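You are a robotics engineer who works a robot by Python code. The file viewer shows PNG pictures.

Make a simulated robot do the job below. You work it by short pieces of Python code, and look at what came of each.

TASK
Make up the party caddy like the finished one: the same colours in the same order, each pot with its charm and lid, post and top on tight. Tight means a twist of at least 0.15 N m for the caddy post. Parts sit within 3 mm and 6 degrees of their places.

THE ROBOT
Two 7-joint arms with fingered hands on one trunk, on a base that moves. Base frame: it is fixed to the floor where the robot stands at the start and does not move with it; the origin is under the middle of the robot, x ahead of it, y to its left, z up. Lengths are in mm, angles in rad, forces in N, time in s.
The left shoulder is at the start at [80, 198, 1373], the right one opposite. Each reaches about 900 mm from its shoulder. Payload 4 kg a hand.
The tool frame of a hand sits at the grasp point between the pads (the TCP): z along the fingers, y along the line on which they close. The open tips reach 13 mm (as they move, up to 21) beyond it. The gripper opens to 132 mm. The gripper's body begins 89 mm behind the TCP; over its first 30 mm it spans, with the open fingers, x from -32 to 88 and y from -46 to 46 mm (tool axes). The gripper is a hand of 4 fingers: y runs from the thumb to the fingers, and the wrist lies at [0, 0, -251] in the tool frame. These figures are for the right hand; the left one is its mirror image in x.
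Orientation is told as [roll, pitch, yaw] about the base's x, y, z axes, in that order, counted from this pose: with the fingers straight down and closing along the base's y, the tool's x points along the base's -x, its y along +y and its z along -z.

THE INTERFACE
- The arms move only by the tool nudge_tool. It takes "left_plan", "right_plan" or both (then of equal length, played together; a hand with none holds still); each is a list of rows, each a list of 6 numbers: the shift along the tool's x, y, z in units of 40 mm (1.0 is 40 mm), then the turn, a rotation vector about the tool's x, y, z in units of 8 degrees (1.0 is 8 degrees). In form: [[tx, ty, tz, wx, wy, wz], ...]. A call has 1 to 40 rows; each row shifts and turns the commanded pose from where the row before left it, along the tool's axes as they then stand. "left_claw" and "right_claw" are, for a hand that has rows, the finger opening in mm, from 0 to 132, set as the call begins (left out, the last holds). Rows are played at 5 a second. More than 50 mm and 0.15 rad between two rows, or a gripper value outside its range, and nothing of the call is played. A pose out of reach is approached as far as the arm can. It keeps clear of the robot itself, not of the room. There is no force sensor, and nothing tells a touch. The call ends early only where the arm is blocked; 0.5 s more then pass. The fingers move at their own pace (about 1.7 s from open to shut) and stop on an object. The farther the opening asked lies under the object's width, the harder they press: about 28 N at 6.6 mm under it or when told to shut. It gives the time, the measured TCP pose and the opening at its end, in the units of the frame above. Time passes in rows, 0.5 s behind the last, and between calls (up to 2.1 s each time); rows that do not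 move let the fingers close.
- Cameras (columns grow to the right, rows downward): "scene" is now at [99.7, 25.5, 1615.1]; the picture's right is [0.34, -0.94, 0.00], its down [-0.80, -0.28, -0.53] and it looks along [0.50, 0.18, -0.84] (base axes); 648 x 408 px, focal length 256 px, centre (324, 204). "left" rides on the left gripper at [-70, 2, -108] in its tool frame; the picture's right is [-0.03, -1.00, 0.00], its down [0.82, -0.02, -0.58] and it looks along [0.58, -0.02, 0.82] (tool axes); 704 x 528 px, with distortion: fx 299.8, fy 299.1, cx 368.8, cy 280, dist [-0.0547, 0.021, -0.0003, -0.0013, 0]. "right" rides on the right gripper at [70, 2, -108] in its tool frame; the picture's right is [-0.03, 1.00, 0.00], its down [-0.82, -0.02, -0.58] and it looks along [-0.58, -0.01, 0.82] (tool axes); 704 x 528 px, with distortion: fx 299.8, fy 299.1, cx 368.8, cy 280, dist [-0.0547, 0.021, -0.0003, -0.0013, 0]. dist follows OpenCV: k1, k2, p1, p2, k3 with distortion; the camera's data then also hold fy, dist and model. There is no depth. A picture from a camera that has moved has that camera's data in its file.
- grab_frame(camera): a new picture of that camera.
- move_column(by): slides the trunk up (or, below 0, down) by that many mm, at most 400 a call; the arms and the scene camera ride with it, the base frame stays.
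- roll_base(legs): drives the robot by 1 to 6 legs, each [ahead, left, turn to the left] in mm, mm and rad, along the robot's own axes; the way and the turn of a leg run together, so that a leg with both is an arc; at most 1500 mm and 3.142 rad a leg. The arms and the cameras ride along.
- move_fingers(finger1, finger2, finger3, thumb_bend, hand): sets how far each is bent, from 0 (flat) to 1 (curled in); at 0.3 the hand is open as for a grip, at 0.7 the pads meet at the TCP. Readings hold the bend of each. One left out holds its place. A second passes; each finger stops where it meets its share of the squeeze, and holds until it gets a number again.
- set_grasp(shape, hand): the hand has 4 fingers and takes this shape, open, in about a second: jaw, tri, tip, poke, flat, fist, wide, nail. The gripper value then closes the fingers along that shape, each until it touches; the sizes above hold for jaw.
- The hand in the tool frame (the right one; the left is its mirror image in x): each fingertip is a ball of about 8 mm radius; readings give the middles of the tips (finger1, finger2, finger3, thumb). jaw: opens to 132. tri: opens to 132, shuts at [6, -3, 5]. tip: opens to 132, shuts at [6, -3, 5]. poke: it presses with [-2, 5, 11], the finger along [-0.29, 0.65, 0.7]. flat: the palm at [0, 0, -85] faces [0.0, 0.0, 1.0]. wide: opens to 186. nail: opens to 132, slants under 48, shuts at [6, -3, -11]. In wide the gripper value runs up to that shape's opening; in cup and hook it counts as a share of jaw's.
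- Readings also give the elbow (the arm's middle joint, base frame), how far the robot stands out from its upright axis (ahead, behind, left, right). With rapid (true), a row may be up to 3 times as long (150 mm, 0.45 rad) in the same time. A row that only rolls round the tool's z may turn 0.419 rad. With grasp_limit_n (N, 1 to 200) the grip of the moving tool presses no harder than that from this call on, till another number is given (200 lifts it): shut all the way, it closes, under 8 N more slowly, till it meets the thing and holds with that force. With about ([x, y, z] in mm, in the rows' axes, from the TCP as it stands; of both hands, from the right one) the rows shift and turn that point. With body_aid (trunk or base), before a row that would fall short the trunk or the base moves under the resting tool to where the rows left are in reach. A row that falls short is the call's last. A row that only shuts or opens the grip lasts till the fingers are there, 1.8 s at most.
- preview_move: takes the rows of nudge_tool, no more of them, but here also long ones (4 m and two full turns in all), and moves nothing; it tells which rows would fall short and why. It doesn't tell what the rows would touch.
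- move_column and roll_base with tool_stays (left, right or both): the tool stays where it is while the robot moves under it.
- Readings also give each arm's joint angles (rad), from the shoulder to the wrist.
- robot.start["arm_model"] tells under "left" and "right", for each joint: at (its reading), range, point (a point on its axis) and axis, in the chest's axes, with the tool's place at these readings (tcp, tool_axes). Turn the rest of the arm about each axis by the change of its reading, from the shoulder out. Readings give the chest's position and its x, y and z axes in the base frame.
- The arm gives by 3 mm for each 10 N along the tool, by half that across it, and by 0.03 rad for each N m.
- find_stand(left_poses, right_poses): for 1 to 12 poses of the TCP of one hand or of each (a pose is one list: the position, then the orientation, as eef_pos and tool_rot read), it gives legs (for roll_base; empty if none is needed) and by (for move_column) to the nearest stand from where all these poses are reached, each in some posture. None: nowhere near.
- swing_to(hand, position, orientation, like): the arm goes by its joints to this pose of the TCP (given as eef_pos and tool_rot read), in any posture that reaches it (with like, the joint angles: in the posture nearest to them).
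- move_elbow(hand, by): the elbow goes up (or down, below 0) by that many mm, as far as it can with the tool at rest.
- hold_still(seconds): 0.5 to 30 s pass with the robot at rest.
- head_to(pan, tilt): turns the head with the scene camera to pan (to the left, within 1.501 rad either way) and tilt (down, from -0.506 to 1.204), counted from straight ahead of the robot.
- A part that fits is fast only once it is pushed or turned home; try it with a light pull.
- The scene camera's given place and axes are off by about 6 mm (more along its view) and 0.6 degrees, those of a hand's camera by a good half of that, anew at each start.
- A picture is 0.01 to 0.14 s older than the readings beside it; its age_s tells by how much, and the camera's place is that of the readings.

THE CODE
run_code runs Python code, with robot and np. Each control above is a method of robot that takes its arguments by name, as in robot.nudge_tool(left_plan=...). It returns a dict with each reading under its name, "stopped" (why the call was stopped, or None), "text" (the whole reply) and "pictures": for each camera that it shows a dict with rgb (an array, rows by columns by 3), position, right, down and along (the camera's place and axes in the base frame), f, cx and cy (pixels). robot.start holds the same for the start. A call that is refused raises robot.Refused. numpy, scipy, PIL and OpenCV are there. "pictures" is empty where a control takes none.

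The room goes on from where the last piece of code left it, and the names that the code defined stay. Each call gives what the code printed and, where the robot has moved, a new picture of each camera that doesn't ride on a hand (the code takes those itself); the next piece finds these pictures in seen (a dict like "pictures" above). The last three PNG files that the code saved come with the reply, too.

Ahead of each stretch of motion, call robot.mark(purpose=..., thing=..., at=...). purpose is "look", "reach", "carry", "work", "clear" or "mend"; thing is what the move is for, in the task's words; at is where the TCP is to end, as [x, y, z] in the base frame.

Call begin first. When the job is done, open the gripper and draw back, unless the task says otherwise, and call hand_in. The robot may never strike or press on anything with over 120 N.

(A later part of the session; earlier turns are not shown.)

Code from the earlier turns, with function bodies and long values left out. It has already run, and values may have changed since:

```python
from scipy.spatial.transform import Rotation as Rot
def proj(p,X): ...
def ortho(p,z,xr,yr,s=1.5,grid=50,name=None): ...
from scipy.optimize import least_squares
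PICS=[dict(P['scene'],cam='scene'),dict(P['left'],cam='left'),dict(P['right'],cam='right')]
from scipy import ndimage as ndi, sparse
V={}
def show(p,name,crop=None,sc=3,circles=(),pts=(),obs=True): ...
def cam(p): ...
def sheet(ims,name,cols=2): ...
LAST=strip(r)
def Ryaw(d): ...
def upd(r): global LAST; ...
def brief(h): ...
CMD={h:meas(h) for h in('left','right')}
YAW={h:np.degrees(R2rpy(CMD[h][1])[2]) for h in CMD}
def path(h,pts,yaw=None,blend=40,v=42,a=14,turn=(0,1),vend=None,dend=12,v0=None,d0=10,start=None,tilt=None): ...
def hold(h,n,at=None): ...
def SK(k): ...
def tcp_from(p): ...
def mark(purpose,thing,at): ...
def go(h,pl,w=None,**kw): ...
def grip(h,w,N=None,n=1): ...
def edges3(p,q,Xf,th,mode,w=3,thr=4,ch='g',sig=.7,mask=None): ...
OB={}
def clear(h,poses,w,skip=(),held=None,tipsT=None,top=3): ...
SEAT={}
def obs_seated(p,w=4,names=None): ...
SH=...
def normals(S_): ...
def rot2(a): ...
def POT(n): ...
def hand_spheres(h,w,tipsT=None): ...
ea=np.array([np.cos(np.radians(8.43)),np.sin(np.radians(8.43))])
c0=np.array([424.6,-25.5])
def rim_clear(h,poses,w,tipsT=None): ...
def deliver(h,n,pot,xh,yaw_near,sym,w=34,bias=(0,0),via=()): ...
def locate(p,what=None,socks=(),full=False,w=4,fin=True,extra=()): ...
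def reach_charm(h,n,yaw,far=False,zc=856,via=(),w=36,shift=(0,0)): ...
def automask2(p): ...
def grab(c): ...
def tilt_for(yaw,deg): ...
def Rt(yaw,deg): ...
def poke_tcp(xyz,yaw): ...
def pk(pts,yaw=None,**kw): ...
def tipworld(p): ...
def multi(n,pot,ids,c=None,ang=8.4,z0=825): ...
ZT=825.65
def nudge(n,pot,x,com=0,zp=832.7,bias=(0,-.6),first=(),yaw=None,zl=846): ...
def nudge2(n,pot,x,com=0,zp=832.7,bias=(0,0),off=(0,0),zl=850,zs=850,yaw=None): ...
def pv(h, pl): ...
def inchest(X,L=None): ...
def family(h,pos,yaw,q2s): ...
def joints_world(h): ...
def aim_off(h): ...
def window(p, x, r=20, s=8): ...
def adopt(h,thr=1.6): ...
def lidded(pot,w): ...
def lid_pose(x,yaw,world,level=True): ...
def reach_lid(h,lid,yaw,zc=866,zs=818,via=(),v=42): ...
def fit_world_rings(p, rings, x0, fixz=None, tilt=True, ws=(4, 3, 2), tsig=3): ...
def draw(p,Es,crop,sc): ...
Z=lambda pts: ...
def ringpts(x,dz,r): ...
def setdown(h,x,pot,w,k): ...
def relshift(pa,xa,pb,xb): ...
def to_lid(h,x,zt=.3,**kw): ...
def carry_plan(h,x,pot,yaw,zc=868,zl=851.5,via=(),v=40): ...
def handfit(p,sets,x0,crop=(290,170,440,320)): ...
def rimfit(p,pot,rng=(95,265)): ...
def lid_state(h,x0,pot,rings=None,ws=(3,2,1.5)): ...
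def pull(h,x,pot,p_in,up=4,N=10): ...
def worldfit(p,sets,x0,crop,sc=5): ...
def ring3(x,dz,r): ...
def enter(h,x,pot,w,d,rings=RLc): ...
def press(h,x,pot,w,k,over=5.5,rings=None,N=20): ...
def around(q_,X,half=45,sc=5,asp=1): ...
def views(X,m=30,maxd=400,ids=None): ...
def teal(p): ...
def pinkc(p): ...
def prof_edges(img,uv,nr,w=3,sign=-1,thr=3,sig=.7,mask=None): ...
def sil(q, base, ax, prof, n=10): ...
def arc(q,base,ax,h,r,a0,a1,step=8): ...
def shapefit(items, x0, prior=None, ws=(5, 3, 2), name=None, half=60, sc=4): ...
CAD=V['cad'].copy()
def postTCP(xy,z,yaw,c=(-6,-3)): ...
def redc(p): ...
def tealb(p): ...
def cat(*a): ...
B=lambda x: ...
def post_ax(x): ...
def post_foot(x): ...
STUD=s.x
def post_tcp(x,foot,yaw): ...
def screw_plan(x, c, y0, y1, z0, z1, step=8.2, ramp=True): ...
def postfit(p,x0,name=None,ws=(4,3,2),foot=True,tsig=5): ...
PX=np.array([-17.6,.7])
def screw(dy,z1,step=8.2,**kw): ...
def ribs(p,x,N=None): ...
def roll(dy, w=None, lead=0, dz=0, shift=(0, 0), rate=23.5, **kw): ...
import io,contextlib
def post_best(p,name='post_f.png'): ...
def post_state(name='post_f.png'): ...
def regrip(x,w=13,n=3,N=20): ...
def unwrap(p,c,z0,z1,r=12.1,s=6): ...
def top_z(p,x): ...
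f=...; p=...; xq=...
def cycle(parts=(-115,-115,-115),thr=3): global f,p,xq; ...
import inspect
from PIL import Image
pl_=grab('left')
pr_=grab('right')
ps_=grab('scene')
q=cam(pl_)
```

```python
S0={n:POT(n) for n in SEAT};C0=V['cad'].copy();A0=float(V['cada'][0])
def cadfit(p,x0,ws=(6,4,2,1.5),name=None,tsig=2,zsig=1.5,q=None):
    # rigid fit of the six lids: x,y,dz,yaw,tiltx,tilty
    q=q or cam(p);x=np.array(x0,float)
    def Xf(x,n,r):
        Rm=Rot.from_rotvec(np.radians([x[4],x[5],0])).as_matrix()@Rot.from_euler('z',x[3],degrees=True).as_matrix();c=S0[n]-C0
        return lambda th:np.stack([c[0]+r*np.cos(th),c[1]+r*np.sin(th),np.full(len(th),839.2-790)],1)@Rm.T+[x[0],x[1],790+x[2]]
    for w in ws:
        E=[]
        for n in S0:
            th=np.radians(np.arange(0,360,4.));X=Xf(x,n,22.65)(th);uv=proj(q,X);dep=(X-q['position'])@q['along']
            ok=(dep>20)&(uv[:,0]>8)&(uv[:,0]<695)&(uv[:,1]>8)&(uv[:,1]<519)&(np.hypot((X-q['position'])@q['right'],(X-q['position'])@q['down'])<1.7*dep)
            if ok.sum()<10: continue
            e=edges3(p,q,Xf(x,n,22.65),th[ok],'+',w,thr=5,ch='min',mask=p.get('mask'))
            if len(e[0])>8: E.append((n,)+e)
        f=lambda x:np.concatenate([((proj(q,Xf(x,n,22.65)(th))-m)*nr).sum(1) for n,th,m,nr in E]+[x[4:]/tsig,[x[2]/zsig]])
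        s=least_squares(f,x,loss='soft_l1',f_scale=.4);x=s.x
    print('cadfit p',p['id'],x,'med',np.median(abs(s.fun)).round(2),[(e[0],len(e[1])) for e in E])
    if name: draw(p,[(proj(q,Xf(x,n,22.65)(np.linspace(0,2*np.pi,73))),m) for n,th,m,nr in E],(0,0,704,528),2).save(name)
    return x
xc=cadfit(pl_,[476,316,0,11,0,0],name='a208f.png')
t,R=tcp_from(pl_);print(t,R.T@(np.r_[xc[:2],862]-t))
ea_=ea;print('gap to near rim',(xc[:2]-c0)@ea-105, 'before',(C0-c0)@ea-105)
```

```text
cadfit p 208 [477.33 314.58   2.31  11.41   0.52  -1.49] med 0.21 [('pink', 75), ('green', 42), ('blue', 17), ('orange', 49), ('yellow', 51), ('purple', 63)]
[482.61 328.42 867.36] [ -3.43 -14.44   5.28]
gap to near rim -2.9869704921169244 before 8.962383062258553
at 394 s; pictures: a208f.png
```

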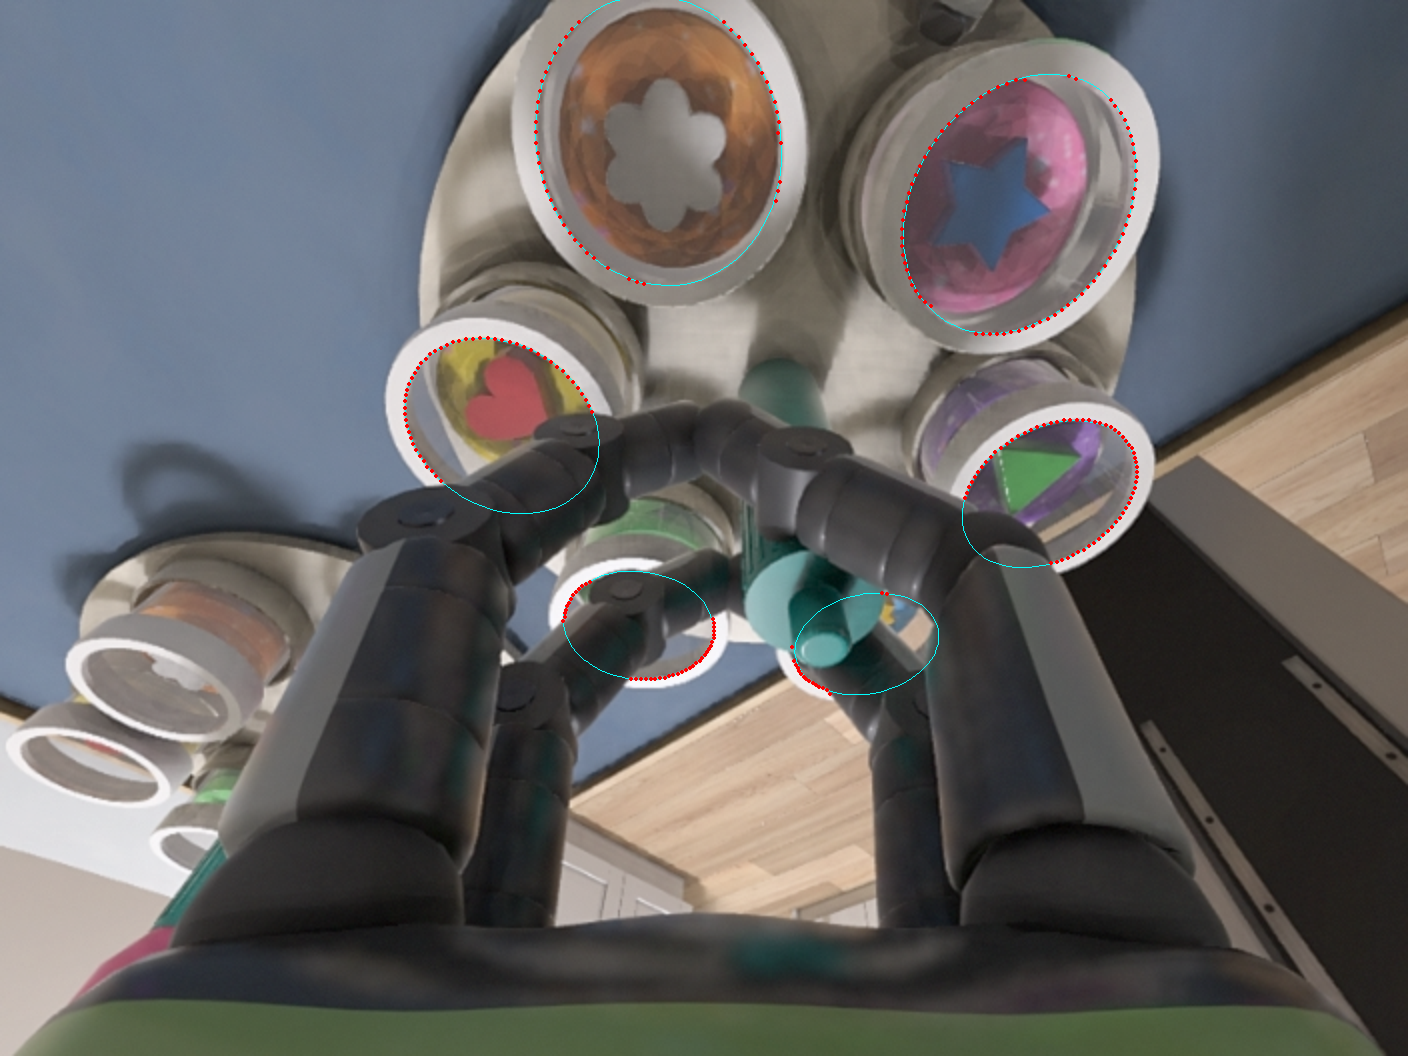

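```python
t,R=CMD['left'];tg=t+[9.5,-.8,0]
mark('mend','post',tg)
go('left',path('left',[tg],v=1.3,a=1));brief('right')
p=grab('left');xc=cadfit(p,xc,name='a211f.png');t,R=tcp_from(p)
def post_at(xc,z): return np.r_[xc[:2],790+xc[2]]+Rot.from_rotvec(np.radians([xc[4],xc[5],0])).as_matrix()@[0,0,z-790]
print(t,R.T@(post_at(xc,862)-t),LAST['left_bend'])
```

```text
left t=396.1 pos [486.7 328.4 864.8] err [ 3.44 -1.08  0.47] rpy [ -0.06   0.4  -34.49] rerr [0.18 0.36 0.51] w 0.0 q [-0.31 -0.68  1.45  0.98  2.37  2.19 -2.79] chest z 1321.9
   tips [[-17.4, 9.3, 4.2], [17.0, 4.6, 5.1], [17.7, -4.7, 4.6], [-19.9, 0.3, 1.0]]
right t=396.1 pos [614.2 165.5 788. ] err [1.74 2.1  3.7 ] rpy [ 1.43 -0.11 37.7 ] rerr [ 1.2   0.79 -0.7 ] w 185.1 q [-0.23  0.28  0.06  1.44  2.38  2.22  0.53] chest z 1321.9
   tips [[17.6, 102.2, -12.3], [-18.6, 100.1, -11.4], [-18.3, -102.2, -13.2], [18.7, -101.2, -13.8]]
cadfit p 211 [477.3  314.04   0.34  11.16  -0.03  -0.09] med 0.21 [('pink', 75), ('green', 40), ('blue', 21), ('orange', 54), ('yellow', 49), ('purple', 62)]
[485.86 328.32 865.29] [ -0.93 -16.64   2.97] [0.7, 0.72, 0.71, 0.75]
at 396 s; pictures: scene, a211f.png
```

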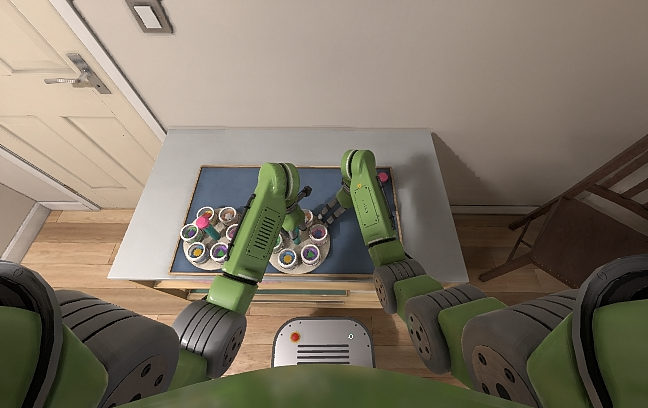

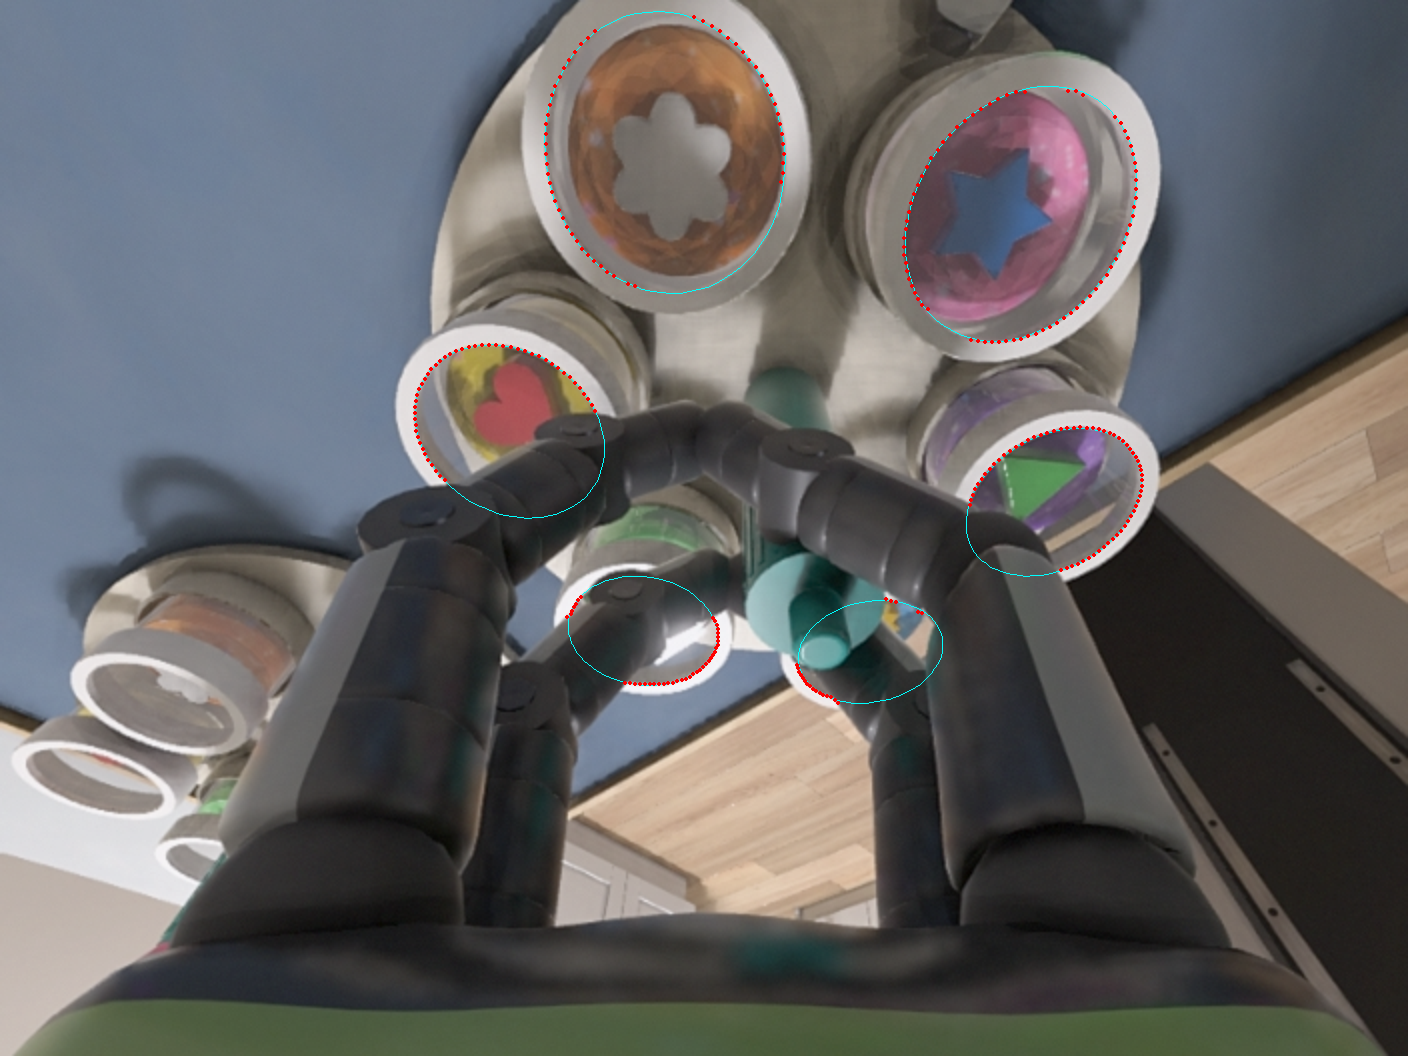

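```python
t,R=CMD['left'];tg=t+[3.5,-.8,0]
mark('mend','post',tg)
go('left',path('left',[tg],v=1.5,a=1.5))
r=upd(robot.move_fingers(thumb_bend=.55,hand='left'));brief('left');brief('right')
p=grab('left');xc=cadfit(p,xc,name='a212f.png');t,R=tcp_from(p)
print(t,R.T@(post_at(xc,862)-t),LAST['left_bend'])
```

```text
left t=397.0 pos [486.9 328.2 864.4] err [ 0.14 -0.48  0.07] rpy [ -0.06   0.23 -34.78] rerr [0.08 0.22 0.22] w 0.0 q [-0.31 -0.67  1.45  0.97  2.37  2.19 -2.8 ] chest z 1320.8
   tips [[-17.4, 9.3, 4.2], [17.0, 4.6, 5.1], [17.7, -4.7, 4.6], [-19.2, -1.0, 1.8]]
left t=398.3 pos [487.1 328.4 864.3] err [ 0.34 -0.28 -0.03] rpy [ -0.06   0.06 -34.61] rerr [-0.01  0.08  0.39] w 9.9 q [-0.31 -0.67  1.45  0.97  2.38  2.18 -2.79] chest z 1320.8
   tips [[-17.8, -13.1, -6.7], [17.0, 4.6, 5.1], [17.7, -4.7, 4.6], [-19.2, -34.0, 5.7]]
right t=398.3 pos [615.  164.2 786.6] err [2.54 0.8  2.3 ] rpy [ 1.09 -0.17 37.82] rerr [ 0.96  0.54 -0.58] w 186.1 q [-0.23  0.28  0.05  1.43  2.38  2.21  0.53] chest z 1320.8
   tips [[17.7, 101.8, -12.0], [-18.8, 102.4, -13.1], [-18.3, -102.2, -13.2], [18.7, -101.2, -13.8]]
cadfit p 212 [477.32 315.28  -0.66  11.29   0.28   0.01] med 0.23 [('pink', 71), ('green', 37), ('blue', 41), ('orange', 67), ('yellow', 59), ('purple', 36)]
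[486.87 329.04 863.49] [ -0.16 -17.04   2.1 ] [0.81, 0.71, 0.71, 0.54]
at 398 s; pictures: scene, a212f.png
```

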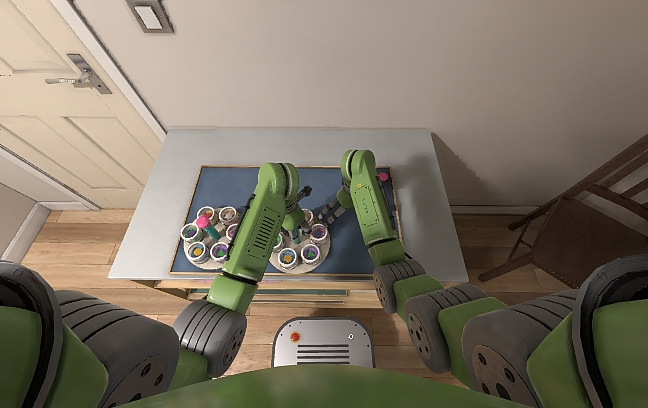

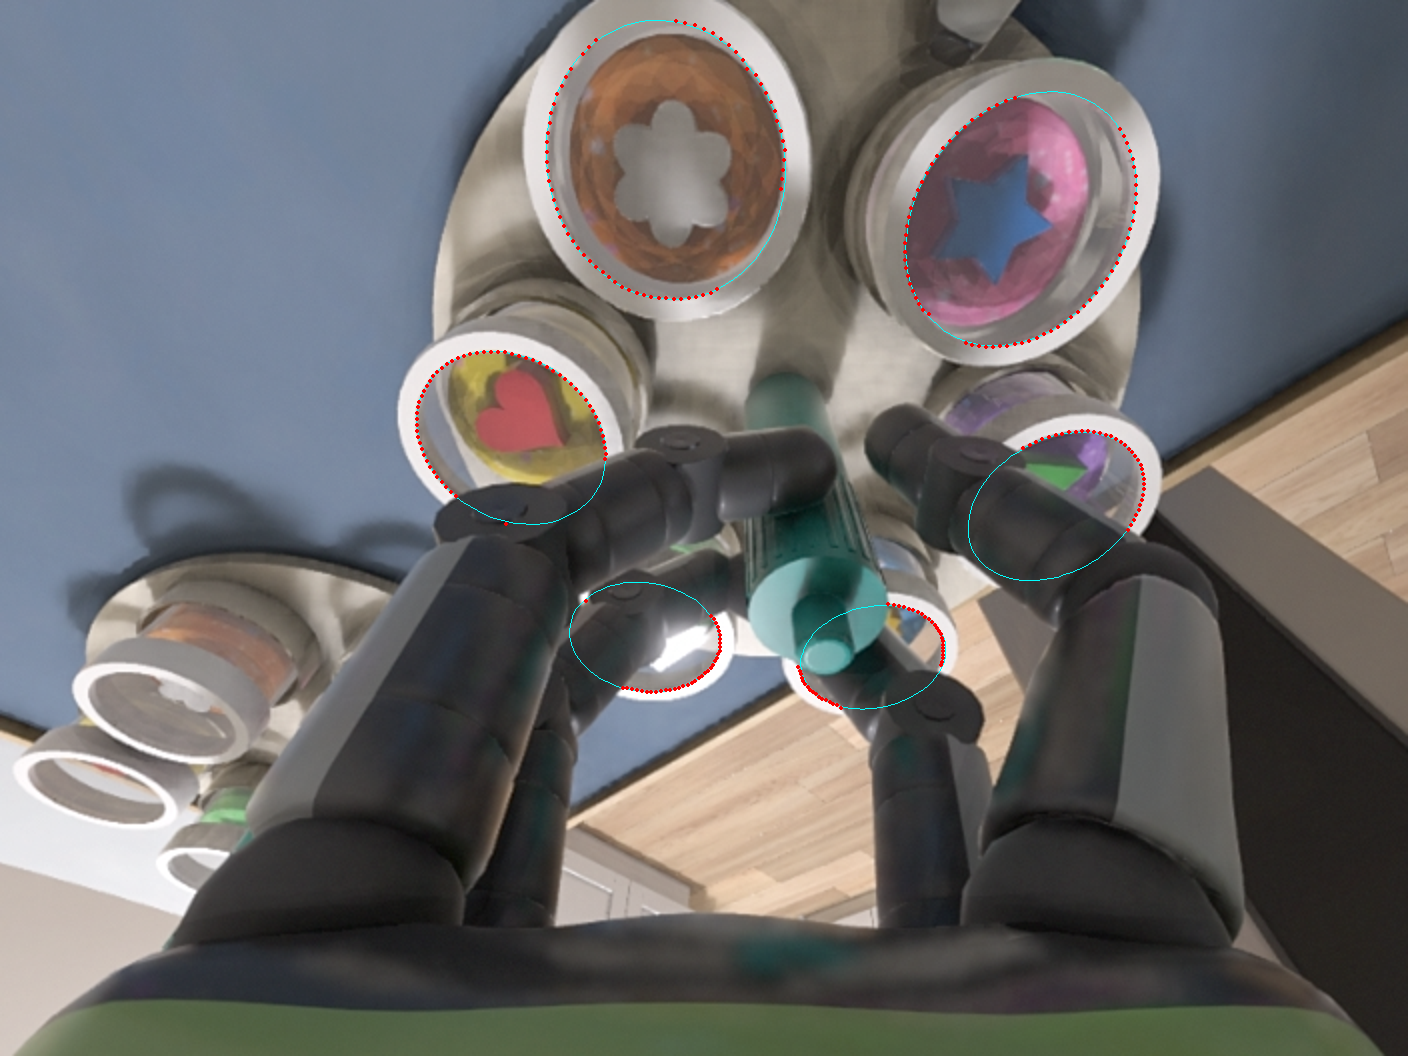

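```python
r=upd(robot.move_fingers(finger1=.55,finger2=.55,finger3=.70,hand='left'));brief('left')
p=grab('left');xc=cadfit(p,xc,name='a213f.png');t,R=tcp_from(p)
print(t,R.T@(post_at(xc,862)-t),LAST['left_bend'])
```

```text
left t=399.5 pos [486.2 329.  863.2] err [-0.56  0.32 -1.12] rpy [  0.    -0.11 -34.78] rerr [-0.07 -0.09  0.22] w 37.5 q [-0.31 -0.67  1.45  0.98  2.38  2.18 -2.79] chest z 1321.0
   tips [[-18.1, 19.5, 6.0], [18.0, 24.4, 4.4], [18.0, -5.1, 3.5], [-17.8, -33.5, 5.3]]
cadfit p 213 [477.09 312.63  -0.49  11.21   0.07  -0.08] med 0.24 [('pink', 73), ('green', 56), ('blue', 45), ('orange', 72), ('yellow', 41), ('purple', 38)]
[485.89 326.36 863.57] [ -0.57 -16.43   2.07] [0.62, 0.61, 0.71, 0.55]
at 399 s; pictures: scene, a213f.png
```

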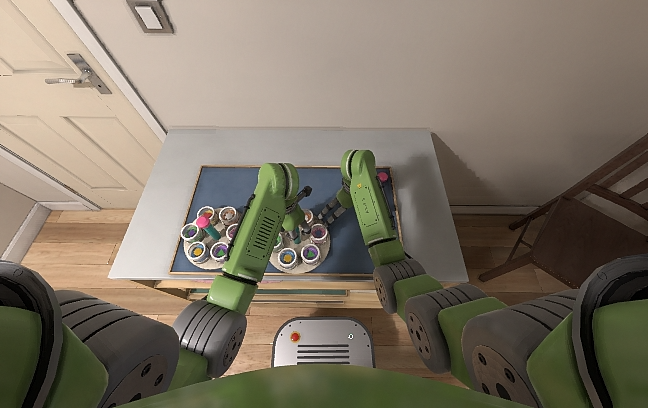

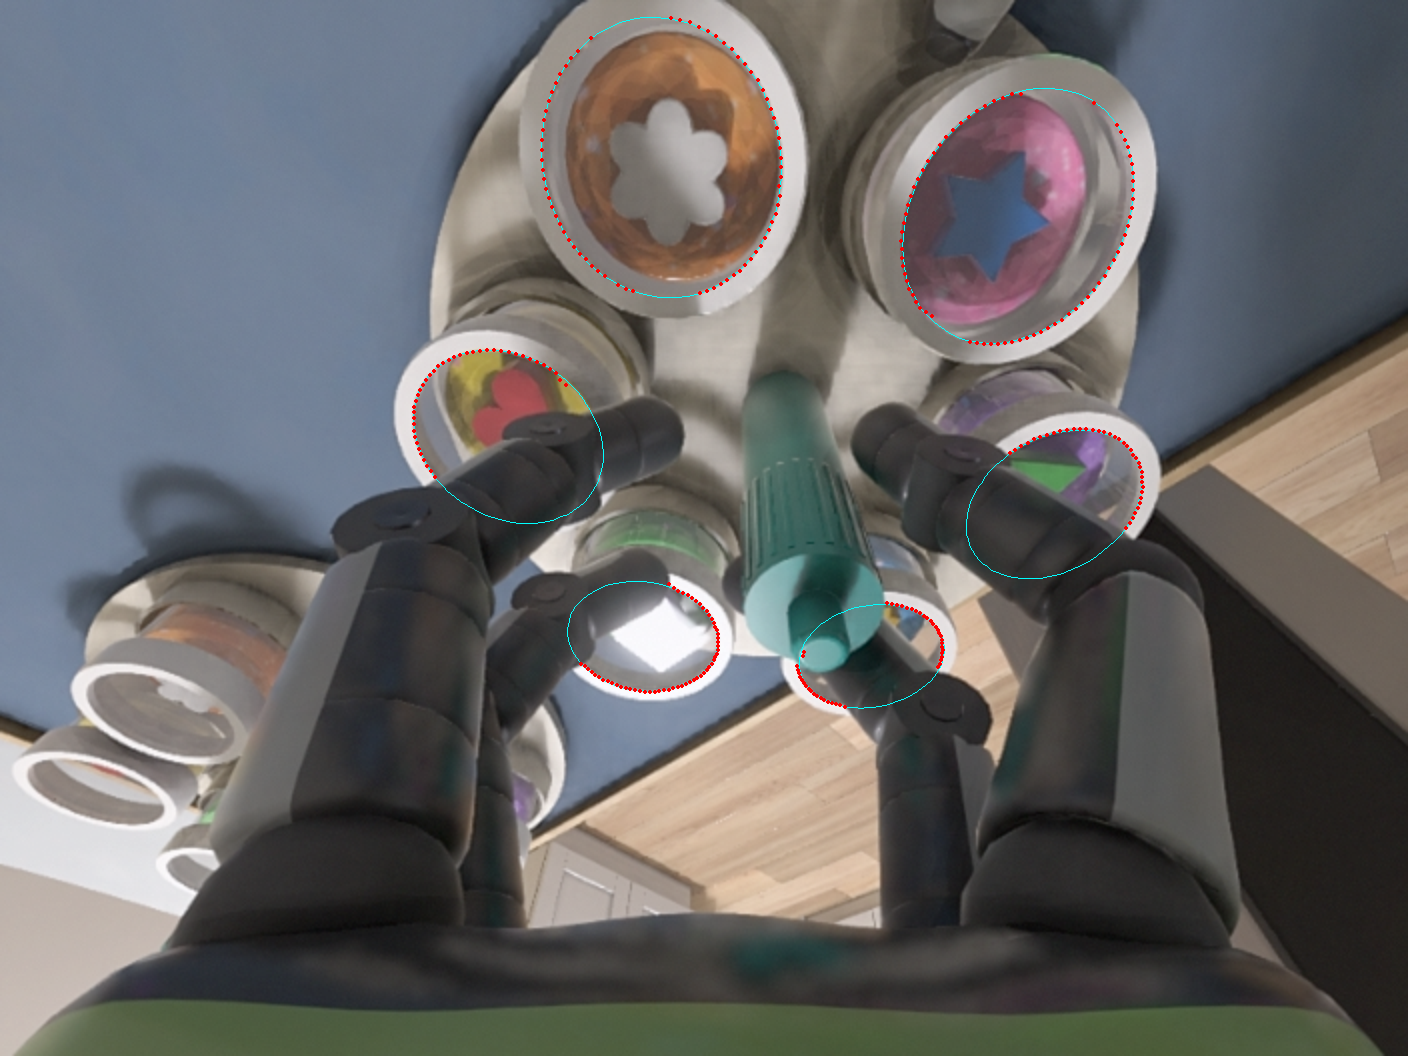

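```python
print(OB,CAD,PX,ZT)
def setcad(x):
    global STUD
    Rm=rot2(x[3]);V['cad']=np.array(x[:2],float);V['cada']=np.array([A0+np.radians(x[3])])
    for n in S0: V['S'+n]=V['cad']+Rm@(S0[n]-C0)
    STUD=np.r_[V['cad'],STUD[2]]
setcad([477.2,314.1,0,11.25]);print(V['cad'],np.degrees(V['cada']))
for i in (211,212,213):
    locate(PICS[i],extra=obs_seated(PICS[i]))
p=PICS[213];t,R=tcp_from(p);print(t,t-CMD['left'][0])
x,f=post_best(p,'a213p.png');print(top_z(p,x),ribs(p,x,24)[:2])
```

```text
{'sock0': (np.float64(543.2442031922412), np.float64(362.9212775570581), 30, 810), 'fin0': (np.float64(506.07229976124495), np.float64(615.3282397848996), 27.5, 839), 'sock1': (np.float64(478.07926102184547), np.float64(388.7146780441799), 30, 810), 'fin1': (np.float64(440.94209223394614), np.float64(641.2092224596563), 27.5, 839), 'sock2': (np.float64(423.1590498648143), np.float64(345.1768829320343), 30, 810), 'fin2': (np.float64(385.96339999905246), np.float64(597.7452995246415), 27.5, 839), 'sock3': (np.float64(433.4037808781787), np.float64(275.8456873327669), 30, 810), 'fin3': (np.float64(396.1149152914576), np.float64(528.4003939148698), 27.5, 839), 'sock4': (np.float64(498.5687230485743), np.float64(250.05228684564509), 30, 810), 'fin4': (np.float64(461.2451228187564), np.float64(502.51941124011313), 27.5, 839), 'sock5': (np.float64(553.4889342056056), np.float64(293.59008195779063), 30, 810), 'fin5': (np.float64(516.22381505365), np.float64(545.983334175128), 27.5, 839), 'plate': (np.float64(488.3239920352099), np.float64(319.3834824449125), 105, 796), 'finplate': (np.float64(451.09360752635126), np.float64(571.8643168498847), 105, 796), 'fintop': (np.float64(451.09360752635126), np.float64(571.8643168498847), 20, 916), 'knob': (np.float64(765.4763632153414), np.float64(56.369298582743546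), 20, 816), 'pink': (np.float64(499.3897512786704), np.float64(251.02940619578638), 27.5, 839.4), 'green': (np.float64(478.7138101142398), np.float64(389.4354281802432), 27.5, 839.4), 'blue': (np.float64(423.19432768387367), np.float64(344.8228730131079), 27.5, 839.4), 'orange': (np.float64(554.8306115315677), np.float64(294.81692279640254), 27.5, 839.4), 'yellow': (np.float64(543.4196524788838), np.float64(363.31727984536553), 27.5, 839.4), 'purple': (np.float64(433.68000392454815), np.float64(276.3663668541783), 27.5, 839.4)} [488.66 319.59] [-17.6   0.7] 825.65
[477.2 314.1] [19.64]
pic 211 corr [-0.33 -0.4   0.39 -1.51  2.17 -0.41] +- [0.15 0.16 0.08] n 289 med|r| 0.27
pic 212 corr [ 0.3   0.21 -0.63  1.4   3.31  3.45] +- [0.16 0.15 0.08] n 305 med|r| 0.28
pic 213 corr [-1.66  0.7   0.09 -0.79  1.97  0.81] +- [0.15 0.15 0.07] n 309 med|r| 0.27
[486.07 327.92 863.95] [-0.69 -0.76 -0.38]
fit [ -3.21 -15.33 -30.4    0.48   0.97] +- [0.17 0.06 0.21 0.1  0.09] med 0.17 [22, 20, 12, 16]
POST foot [478.11 313.57 798.41] off [ 0.91 -0.53] top [480.   313.58 894.39] tilt [1.13 0.01] seen-cmd [-0.69 -0.76 -0.38] yaw -395.0
(891.2, -0.6) (24, 2.6)
at 399 s; pictures: a213p.png
```

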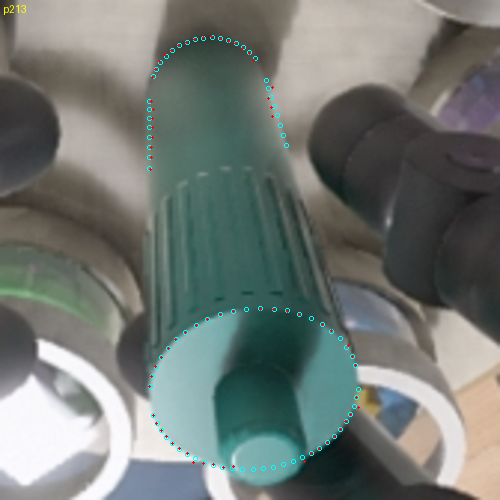

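```python
for k in range(6): OB['sock%d'%k]=(*SK(k),30,810)
for n in S0: OB[n]=(*POT(n),27.5,839.4)
OB['plate']=(*V['cad'],105,796)
t,R=CMD['left'];y=-368.
tg=np.r_[STUD[:2]+[.7,.8]-(Ryaw(y)@np.r_[PX,0])[:2],t[2]]
pl=path('left',[t+R@[5,-3,0],tg],yaw=y,blend=4,v=12,a=5,turn=(.2,1))
for p_,R_,_ in pl: print((R_.T@(np.r_[STUD[:2]+[.7,.8],0]-p_))[:2],end=' ')
print(tg,clear('left',pl,50),pv('left',pl))
mark('mend','post',tg);go('left',pl,50);adopt('left')
p,x,f=post_state('a214p.png');print(top_z(p,x),ribs(p,x,24)[:2]);print(cadfit(p,[*V['cad'],0,11.25,0,0]))
```

```text
[ -3.89 -14.24] [-6.94 -9.47] [-9.06 -5.49] [-12.    -2.58] [-15.22  -0.57] [-17.6   0.7] [460.37 316.66 864.33] [('green', 11.9), ('yellow', 11.9), ('purple', 11.9)] ok
left t=401.2 pos [458.9 316.8 864.4] err [-1.47  0.14  0.07] rpy [ 0.11 -0.17 -7.62] rerr [ 0.09 -0.19  0.38] w 50.0 q [-0.36 -0.75  1.4   1.15  2.34  2.23 -2.31] chest z 1321.0
   tips [[-18.3, 33.4, 6.0], [18.0, 33.0, 5.6], [18.2, -33.0, 4.4], [-18.1, -32.2, 5.8]]
pic 214 corr [ 0.39 -0.48  0.32 -2.14  2.48  0.96] +- [0.17 0.16 0.09] n 266 med|r| 0.31
fit [-19.55   0.78 -28.42   0.22   0.79] +- [0.11 0.04 0.2  0.08 0.07] med 0.18 [26, 21, 12, 16]
POST foot [478.06 313.82 798.23] off [ 0.86 -0.28] top [479.37 314.07 894.22] tilt [0.78 0.15] seen-cmd [-0.47 -0.75  1.47] yaw -368.0
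(890.8, -0.3) (24, 3.7)
cadfit p 214 [477.21 314.04  -0.09  11.3   -0.07  -0.08] med 0.24 [('pink', 77), ('green', 16), ('blue', 77), ('orange', 39), ('yellow', 90), ('purple', 15)]
[477.21 314.04  -0.09  11.3   -0.07  -0.08]
at 401 s; pictures: scene, a214p.png
```

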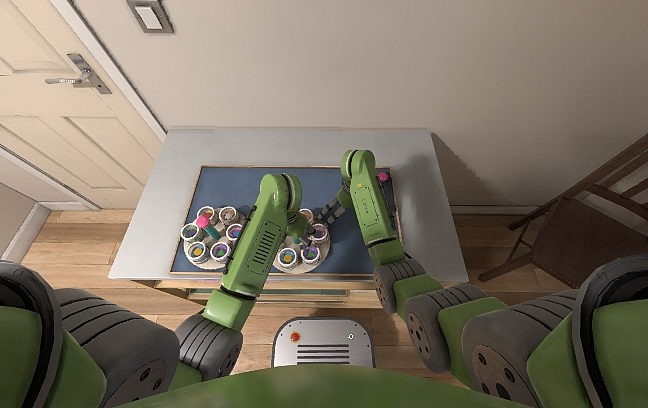

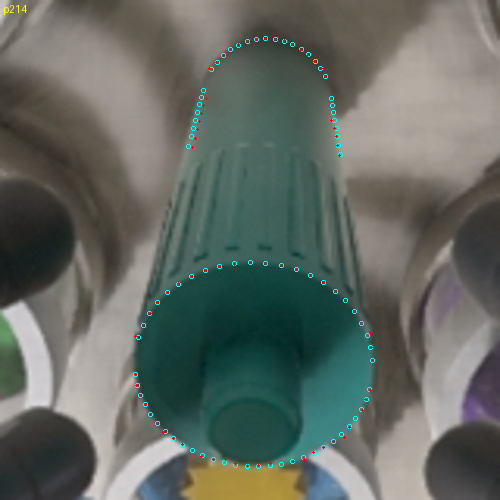

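```python
print(ribs(p,x,24)[:2],R.T@(np.r_[STUD[:2],0]-tcp_from(p)[0]))
mark('work','post',CMD['left'][0])
grip('left',13,20,6)
def ribchk(nm):
    p=grab('left');locate(p,extra=obs_seated(p));t,R=tcp_from(p)
    with contextlib.redirect_stdout(io.StringIO()): x,f=post_best(p,nm)
    yw=np.degrees(np.arctan2(-R[1,0],-R[0,0]))
    print('post in tool',x,'lm',(R.T@(np.r_[STUD[:2],0]-t))[:2],'ribs',ribs(p,x,24)[:2],'yaw rel. caddy %.1f'%yw,'read %.1f'%np.degrees(LAST['left_tool_rot'][2]),top_z(p,x));return p,x
p,x=ribchk('a215p.png')
```

```text
(24, 3.7) [-15.2    8.44 865.79]
left t=403.7 pos [458.9 316.5 864.3] err [-1.47 -0.16 -0.03] rpy [ 0.11 -0.06 -7.73] rerr [ 0.11 -0.07  0.27] w 16.1 q [-0.36 -0.75  1.4   1.14  2.34  2.23 -2.31] chest z 1321.0
   tips [[-18.2, 18.4, 4.9], [17.7, 4.3, 1.6], [18.2, -7.5, 0.9], [-18.1, -16.5, 4.7]]
pic 215 corr [-0.06  0.03  0.5  -2.42  3.58  2.73] +- [0.14 0.15 0.08] n 284 med|r| 0.27
post in tool [-20.2    1.03 -28.63   0.28   0.79] lm [-18.5    2.48] ribs (24, 3.8) yaw rel. caddy -7.9 read -7.7 (890.7, -0.6)
at 404 s; pictures: scene, a215p.png
```

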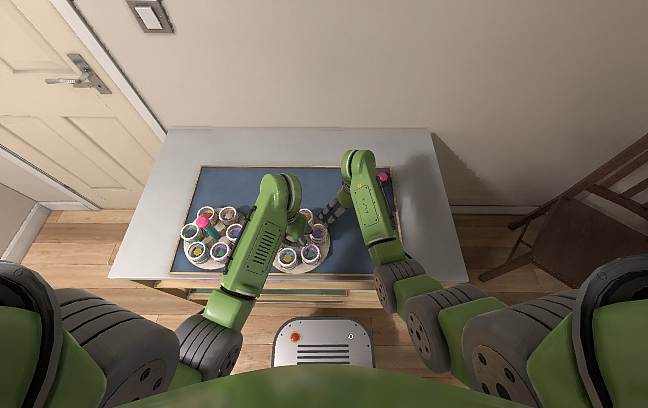

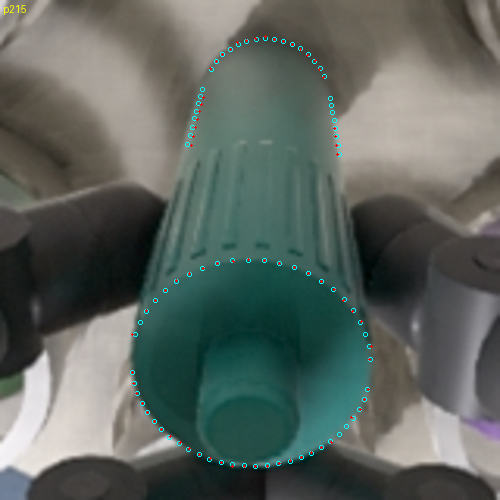

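```python
t,R=CMD['left'];ab=np.r_[PX,0];mark('work','post',t+R@ab-Ryaw(-388)@ab)
roll(-20);brief('right')
p,x=ribchk('a216p.png');print(cadfit(p,[*V['cad'],0,11.25,0,0]),V['p%d'%p['id']])
```

```text
left t=404.8 pos [462.6 321.3 865.8] err [ 0.57 -1.24  1.47] rpy [ -0.06   0.   -27.79] rerr [-0.05  0.03  0.21] w 15.1 q [-0.34 -0.76  1.45  1.09  2.37  2.2  -2.66] chest z 1322.2
   tips [[-18.2, 18.4, 4.9], [17.7, 4.3, 1.6], [18.8, -6.8, 1.9], [-18.7, -17.1, 5.4]]
right t=404.8 pos [613.9 163.7 786.5] err [1.44 0.3  2.2 ] rpy [ 1.15 -0.17 37.93] rerr [ 1.01  0.57 -0.47] w 186.1 q [-0.23  0.28  0.05  1.43  2.38  2.21  0.53] chest z 1322.2
   tips [[17.9, 101.9, -12.7], [-18.1, 101.8, -13.8], [-18.3, -102.2, -13.2], [18.7, -101.2, -13.8]]
pic 216 corr [-0.34  0.09 -1.64 -0.17  4.42 -1.38] +- [0.15 0.16 0.08] n 292 med|r| 0.3
post in tool [-18.07   0.57 -28.96  -0.08   0.7 ] lm [-15.1    3.87] ribs (24, 6.8) yaw rel. caddy -27.7 read -27.8 (891.3, -0.8)
cadfit p 216 [477.16 314.13  -0.05  11.23  -0.07   0.04] med 0.28 [('pink', 60), ('green', 28), ('blue', 44), ('orange', 44), ('yellow', 89), ('purple', 44)]
[477.16 314.13  -0.05  11.23  -0.07   0.04] [-0.34  0.09 -1.64 -0.17  4.42 -1.38]
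at 405 s; pictures: scene, a216p.png
```

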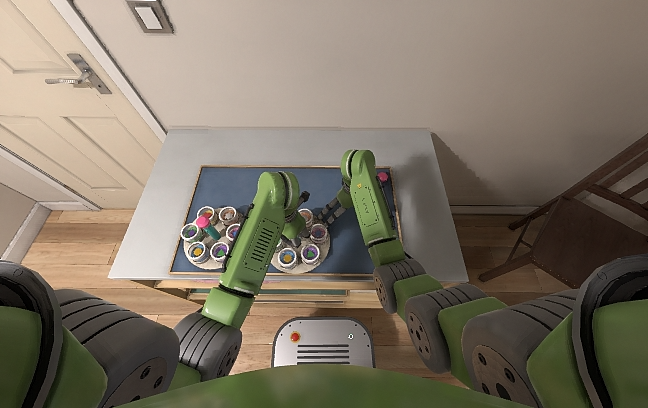

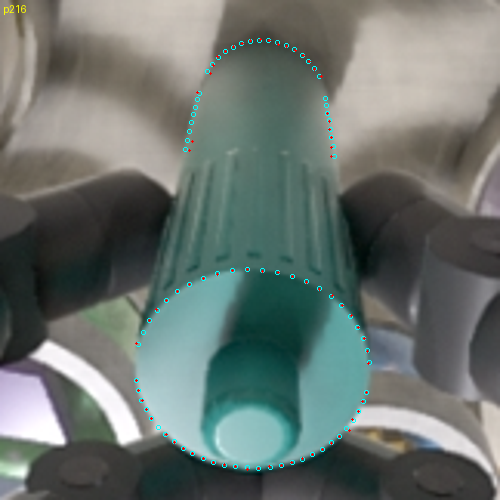

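```python
t,R=CMD['left'];ab=np.r_[PX,0];mark('work','post',t+R@ab-Ryaw(-395)@ab)
roll(-7)
p,x=ribchk('a217p.png')
ims=[]
for i in (214,215,216,217):
    with contextlib.redirect_stdout(io.StringIO()): xx,_=post_best(PICS[i],None)
    N,ph,G=ribs(PICS[i],xx,24);G=G/ndi.gaussian_filter1d(G,14,axis=1);ims.append(Image.fromarray(np.clip(128+(G[::-1]-1)*500,0,255).astype(np.uint8)).resize((900,140),Image.BICUBIC).convert('RGB'));print(i,ph)
sheet(ims,'a217r.png',1)
```

```text
left t=405.7 pos [463.4 322.5 865. ] err [ 0.32 -1.92  0.67] rpy [  0.06  -0.23 -34.43] rerr [-0.08 -0.22  0.57] w 14.8 q [-0.33 -0.78  1.46  1.07  2.38  2.19 -2.77] chest z 1322.2
   tips [[-18.2, 18.4, 4.9], [17.7, 4.3, 1.6], [18.8, -6.8, 1.9], [-19.9, -16.2, 5.2]]
pic 217 corr [ 0.32  0.37 -0.04 -0.91  3.77 -0.01] +- [0.15 0.16 0.08] n 286 med|r| 0.31
post in tool [-17.87   0.95 -29.02   0.08   0.79] lm [-13.49   1.29] ribs (24, -1.1) yaw rel. caddy -34.3 read -34.4 (891.7, -0.8)
214 3.7
215 3.8
216 6.8
217 -1.1
at 406 s; pictures: scene, a217p.png, a217r.png
```

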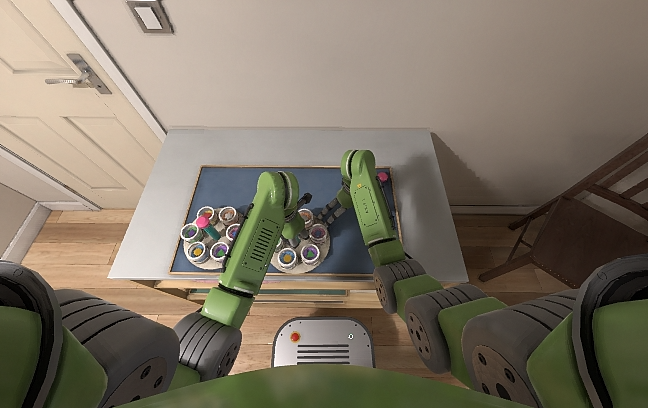

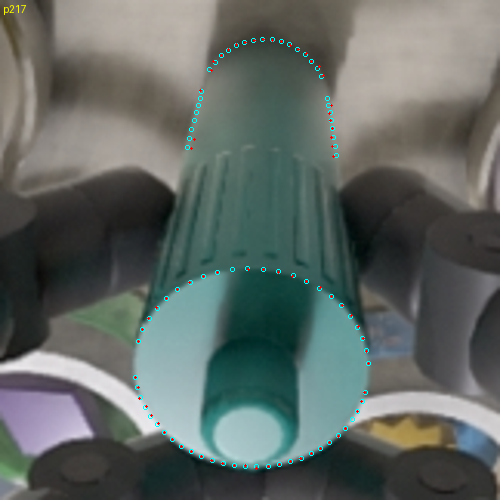

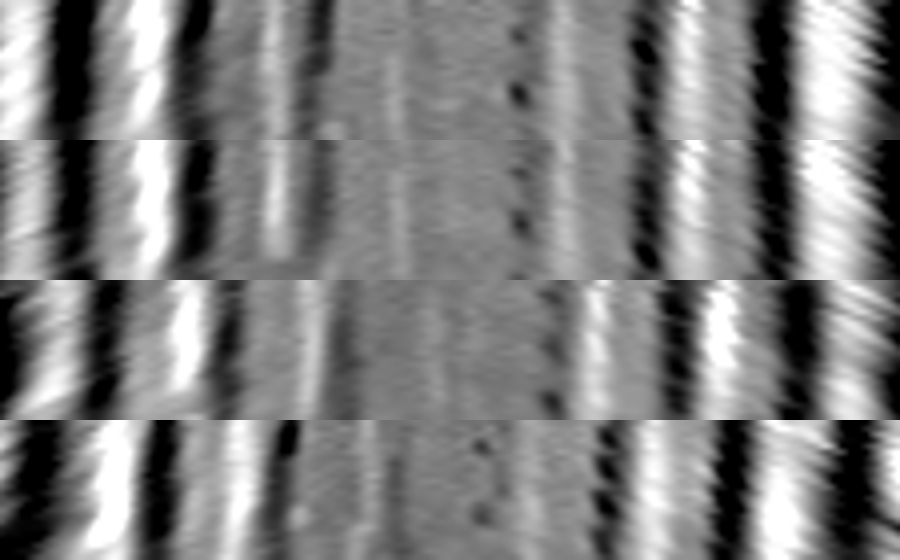

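```python
t,R=CMD['left'];ab=np.r_[PX,0];mark('work','post',t+R@ab-Ryaw(-402)@ab)
roll(-7,w=11,lead=4,grasp_limit_n=30)
p,x=ribchk('a218p.png');print(cadfit(p,[*V['cad'],0,11.25,0,0]),V['p%d'%p['id']]);brief('right')
```

```text
left t=407.4 pos [467.2 324.4 865.1] err [ 2.85 -1.76  0.77] rpy [  0.06  -0.23 -41.71] rerr [-0.11 -0.21  0.29] w 14.7 q [-0.33 -0.78  1.48  1.05  2.38  2.17 -2.89] chest z 1322.1
   tips [[-18.2, 18.4, 4.9], [18.2, 3.3, 0.8], [18.7, -5.9, 1.2], [-19.9, -16.2, 5.2]]
pic 218 corr [-0.62  0.04  0.48  0.24  3.8   0.58] +- [0.15 0.16 0.09] n 290 med|r| 0.32
post in tool [-16.46   0.9  -29.05   0.07   0.84] lm [-9.57  1.39] ribs (24, 5.6) yaw rel. caddy -41.6 read -41.7 (891.9, -0.8)
cadfit p 218 [477.17 314.09  -0.04  11.26   0.02   0.01] med 0.27 [('pink', 45), ('green', 48), ('blue', 42), ('orange', 55), ('yellow', 57), ('purple', 64)]
[477.17 314.09  -0.04  11.26   0.02   0.01] [-0.62  0.04  0.48  0.24  3.8   0.58]
right t=407.4 pos [614.1 163.4 786.2] err [ 1.64 -0.    1.9 ] rpy [ 1.15 -0.17 37.93] rerr [ 1.01  0.57 -0.47] w 186.1 q [-0.23  0.28  0.05  1.44  2.38  2.21  0.53] chest z 1322.1
   tips [[17.6, 104.2, -12.6], [-17.8, 103.7, -12.5], [-18.3, -102.2, -13.2], [18.7, -101.2, -13.8]]
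at 407 s; pictures: scene, a218p.png
```

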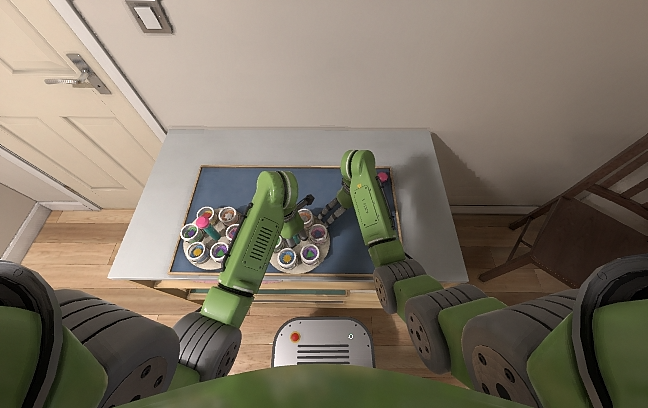

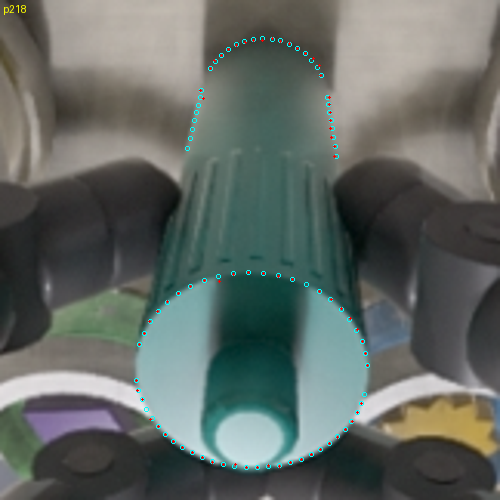

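```python
t,R=CMD['left'];tg=np.r_[t[:2]+[2,-1],945.]
mark('clear','post',tg)
pl=hold('left',2)+path('left',[t+[2,-1,12],tg],yaw=-392,turn=(45,1),v=22,a=8,blend=6)
print(clear('left',pl,60))
go('left',pl,60);adopt('left')
p=grab('left');locate(p,extra=obs_seated(p));print(cadfit(p,[*V['cad'],0,11.25,0,0],name='a219f.png'))
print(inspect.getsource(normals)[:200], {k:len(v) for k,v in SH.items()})
```

```text
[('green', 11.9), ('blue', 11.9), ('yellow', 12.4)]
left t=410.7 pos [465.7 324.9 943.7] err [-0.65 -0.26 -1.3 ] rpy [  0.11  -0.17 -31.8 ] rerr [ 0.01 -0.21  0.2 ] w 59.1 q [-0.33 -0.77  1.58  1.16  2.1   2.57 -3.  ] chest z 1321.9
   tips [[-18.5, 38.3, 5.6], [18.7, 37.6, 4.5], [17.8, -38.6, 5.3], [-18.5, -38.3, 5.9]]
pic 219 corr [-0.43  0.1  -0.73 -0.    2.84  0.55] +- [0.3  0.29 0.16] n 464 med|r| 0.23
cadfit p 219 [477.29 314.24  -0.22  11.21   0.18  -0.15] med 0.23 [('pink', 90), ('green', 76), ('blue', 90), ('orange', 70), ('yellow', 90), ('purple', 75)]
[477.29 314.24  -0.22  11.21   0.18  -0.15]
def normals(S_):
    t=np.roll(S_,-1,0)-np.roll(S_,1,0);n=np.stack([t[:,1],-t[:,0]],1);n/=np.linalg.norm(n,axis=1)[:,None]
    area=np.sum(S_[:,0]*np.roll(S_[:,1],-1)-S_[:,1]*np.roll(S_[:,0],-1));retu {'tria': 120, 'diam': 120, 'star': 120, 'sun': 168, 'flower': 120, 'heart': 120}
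at 411 s; pictures: scene, a219f.png
```

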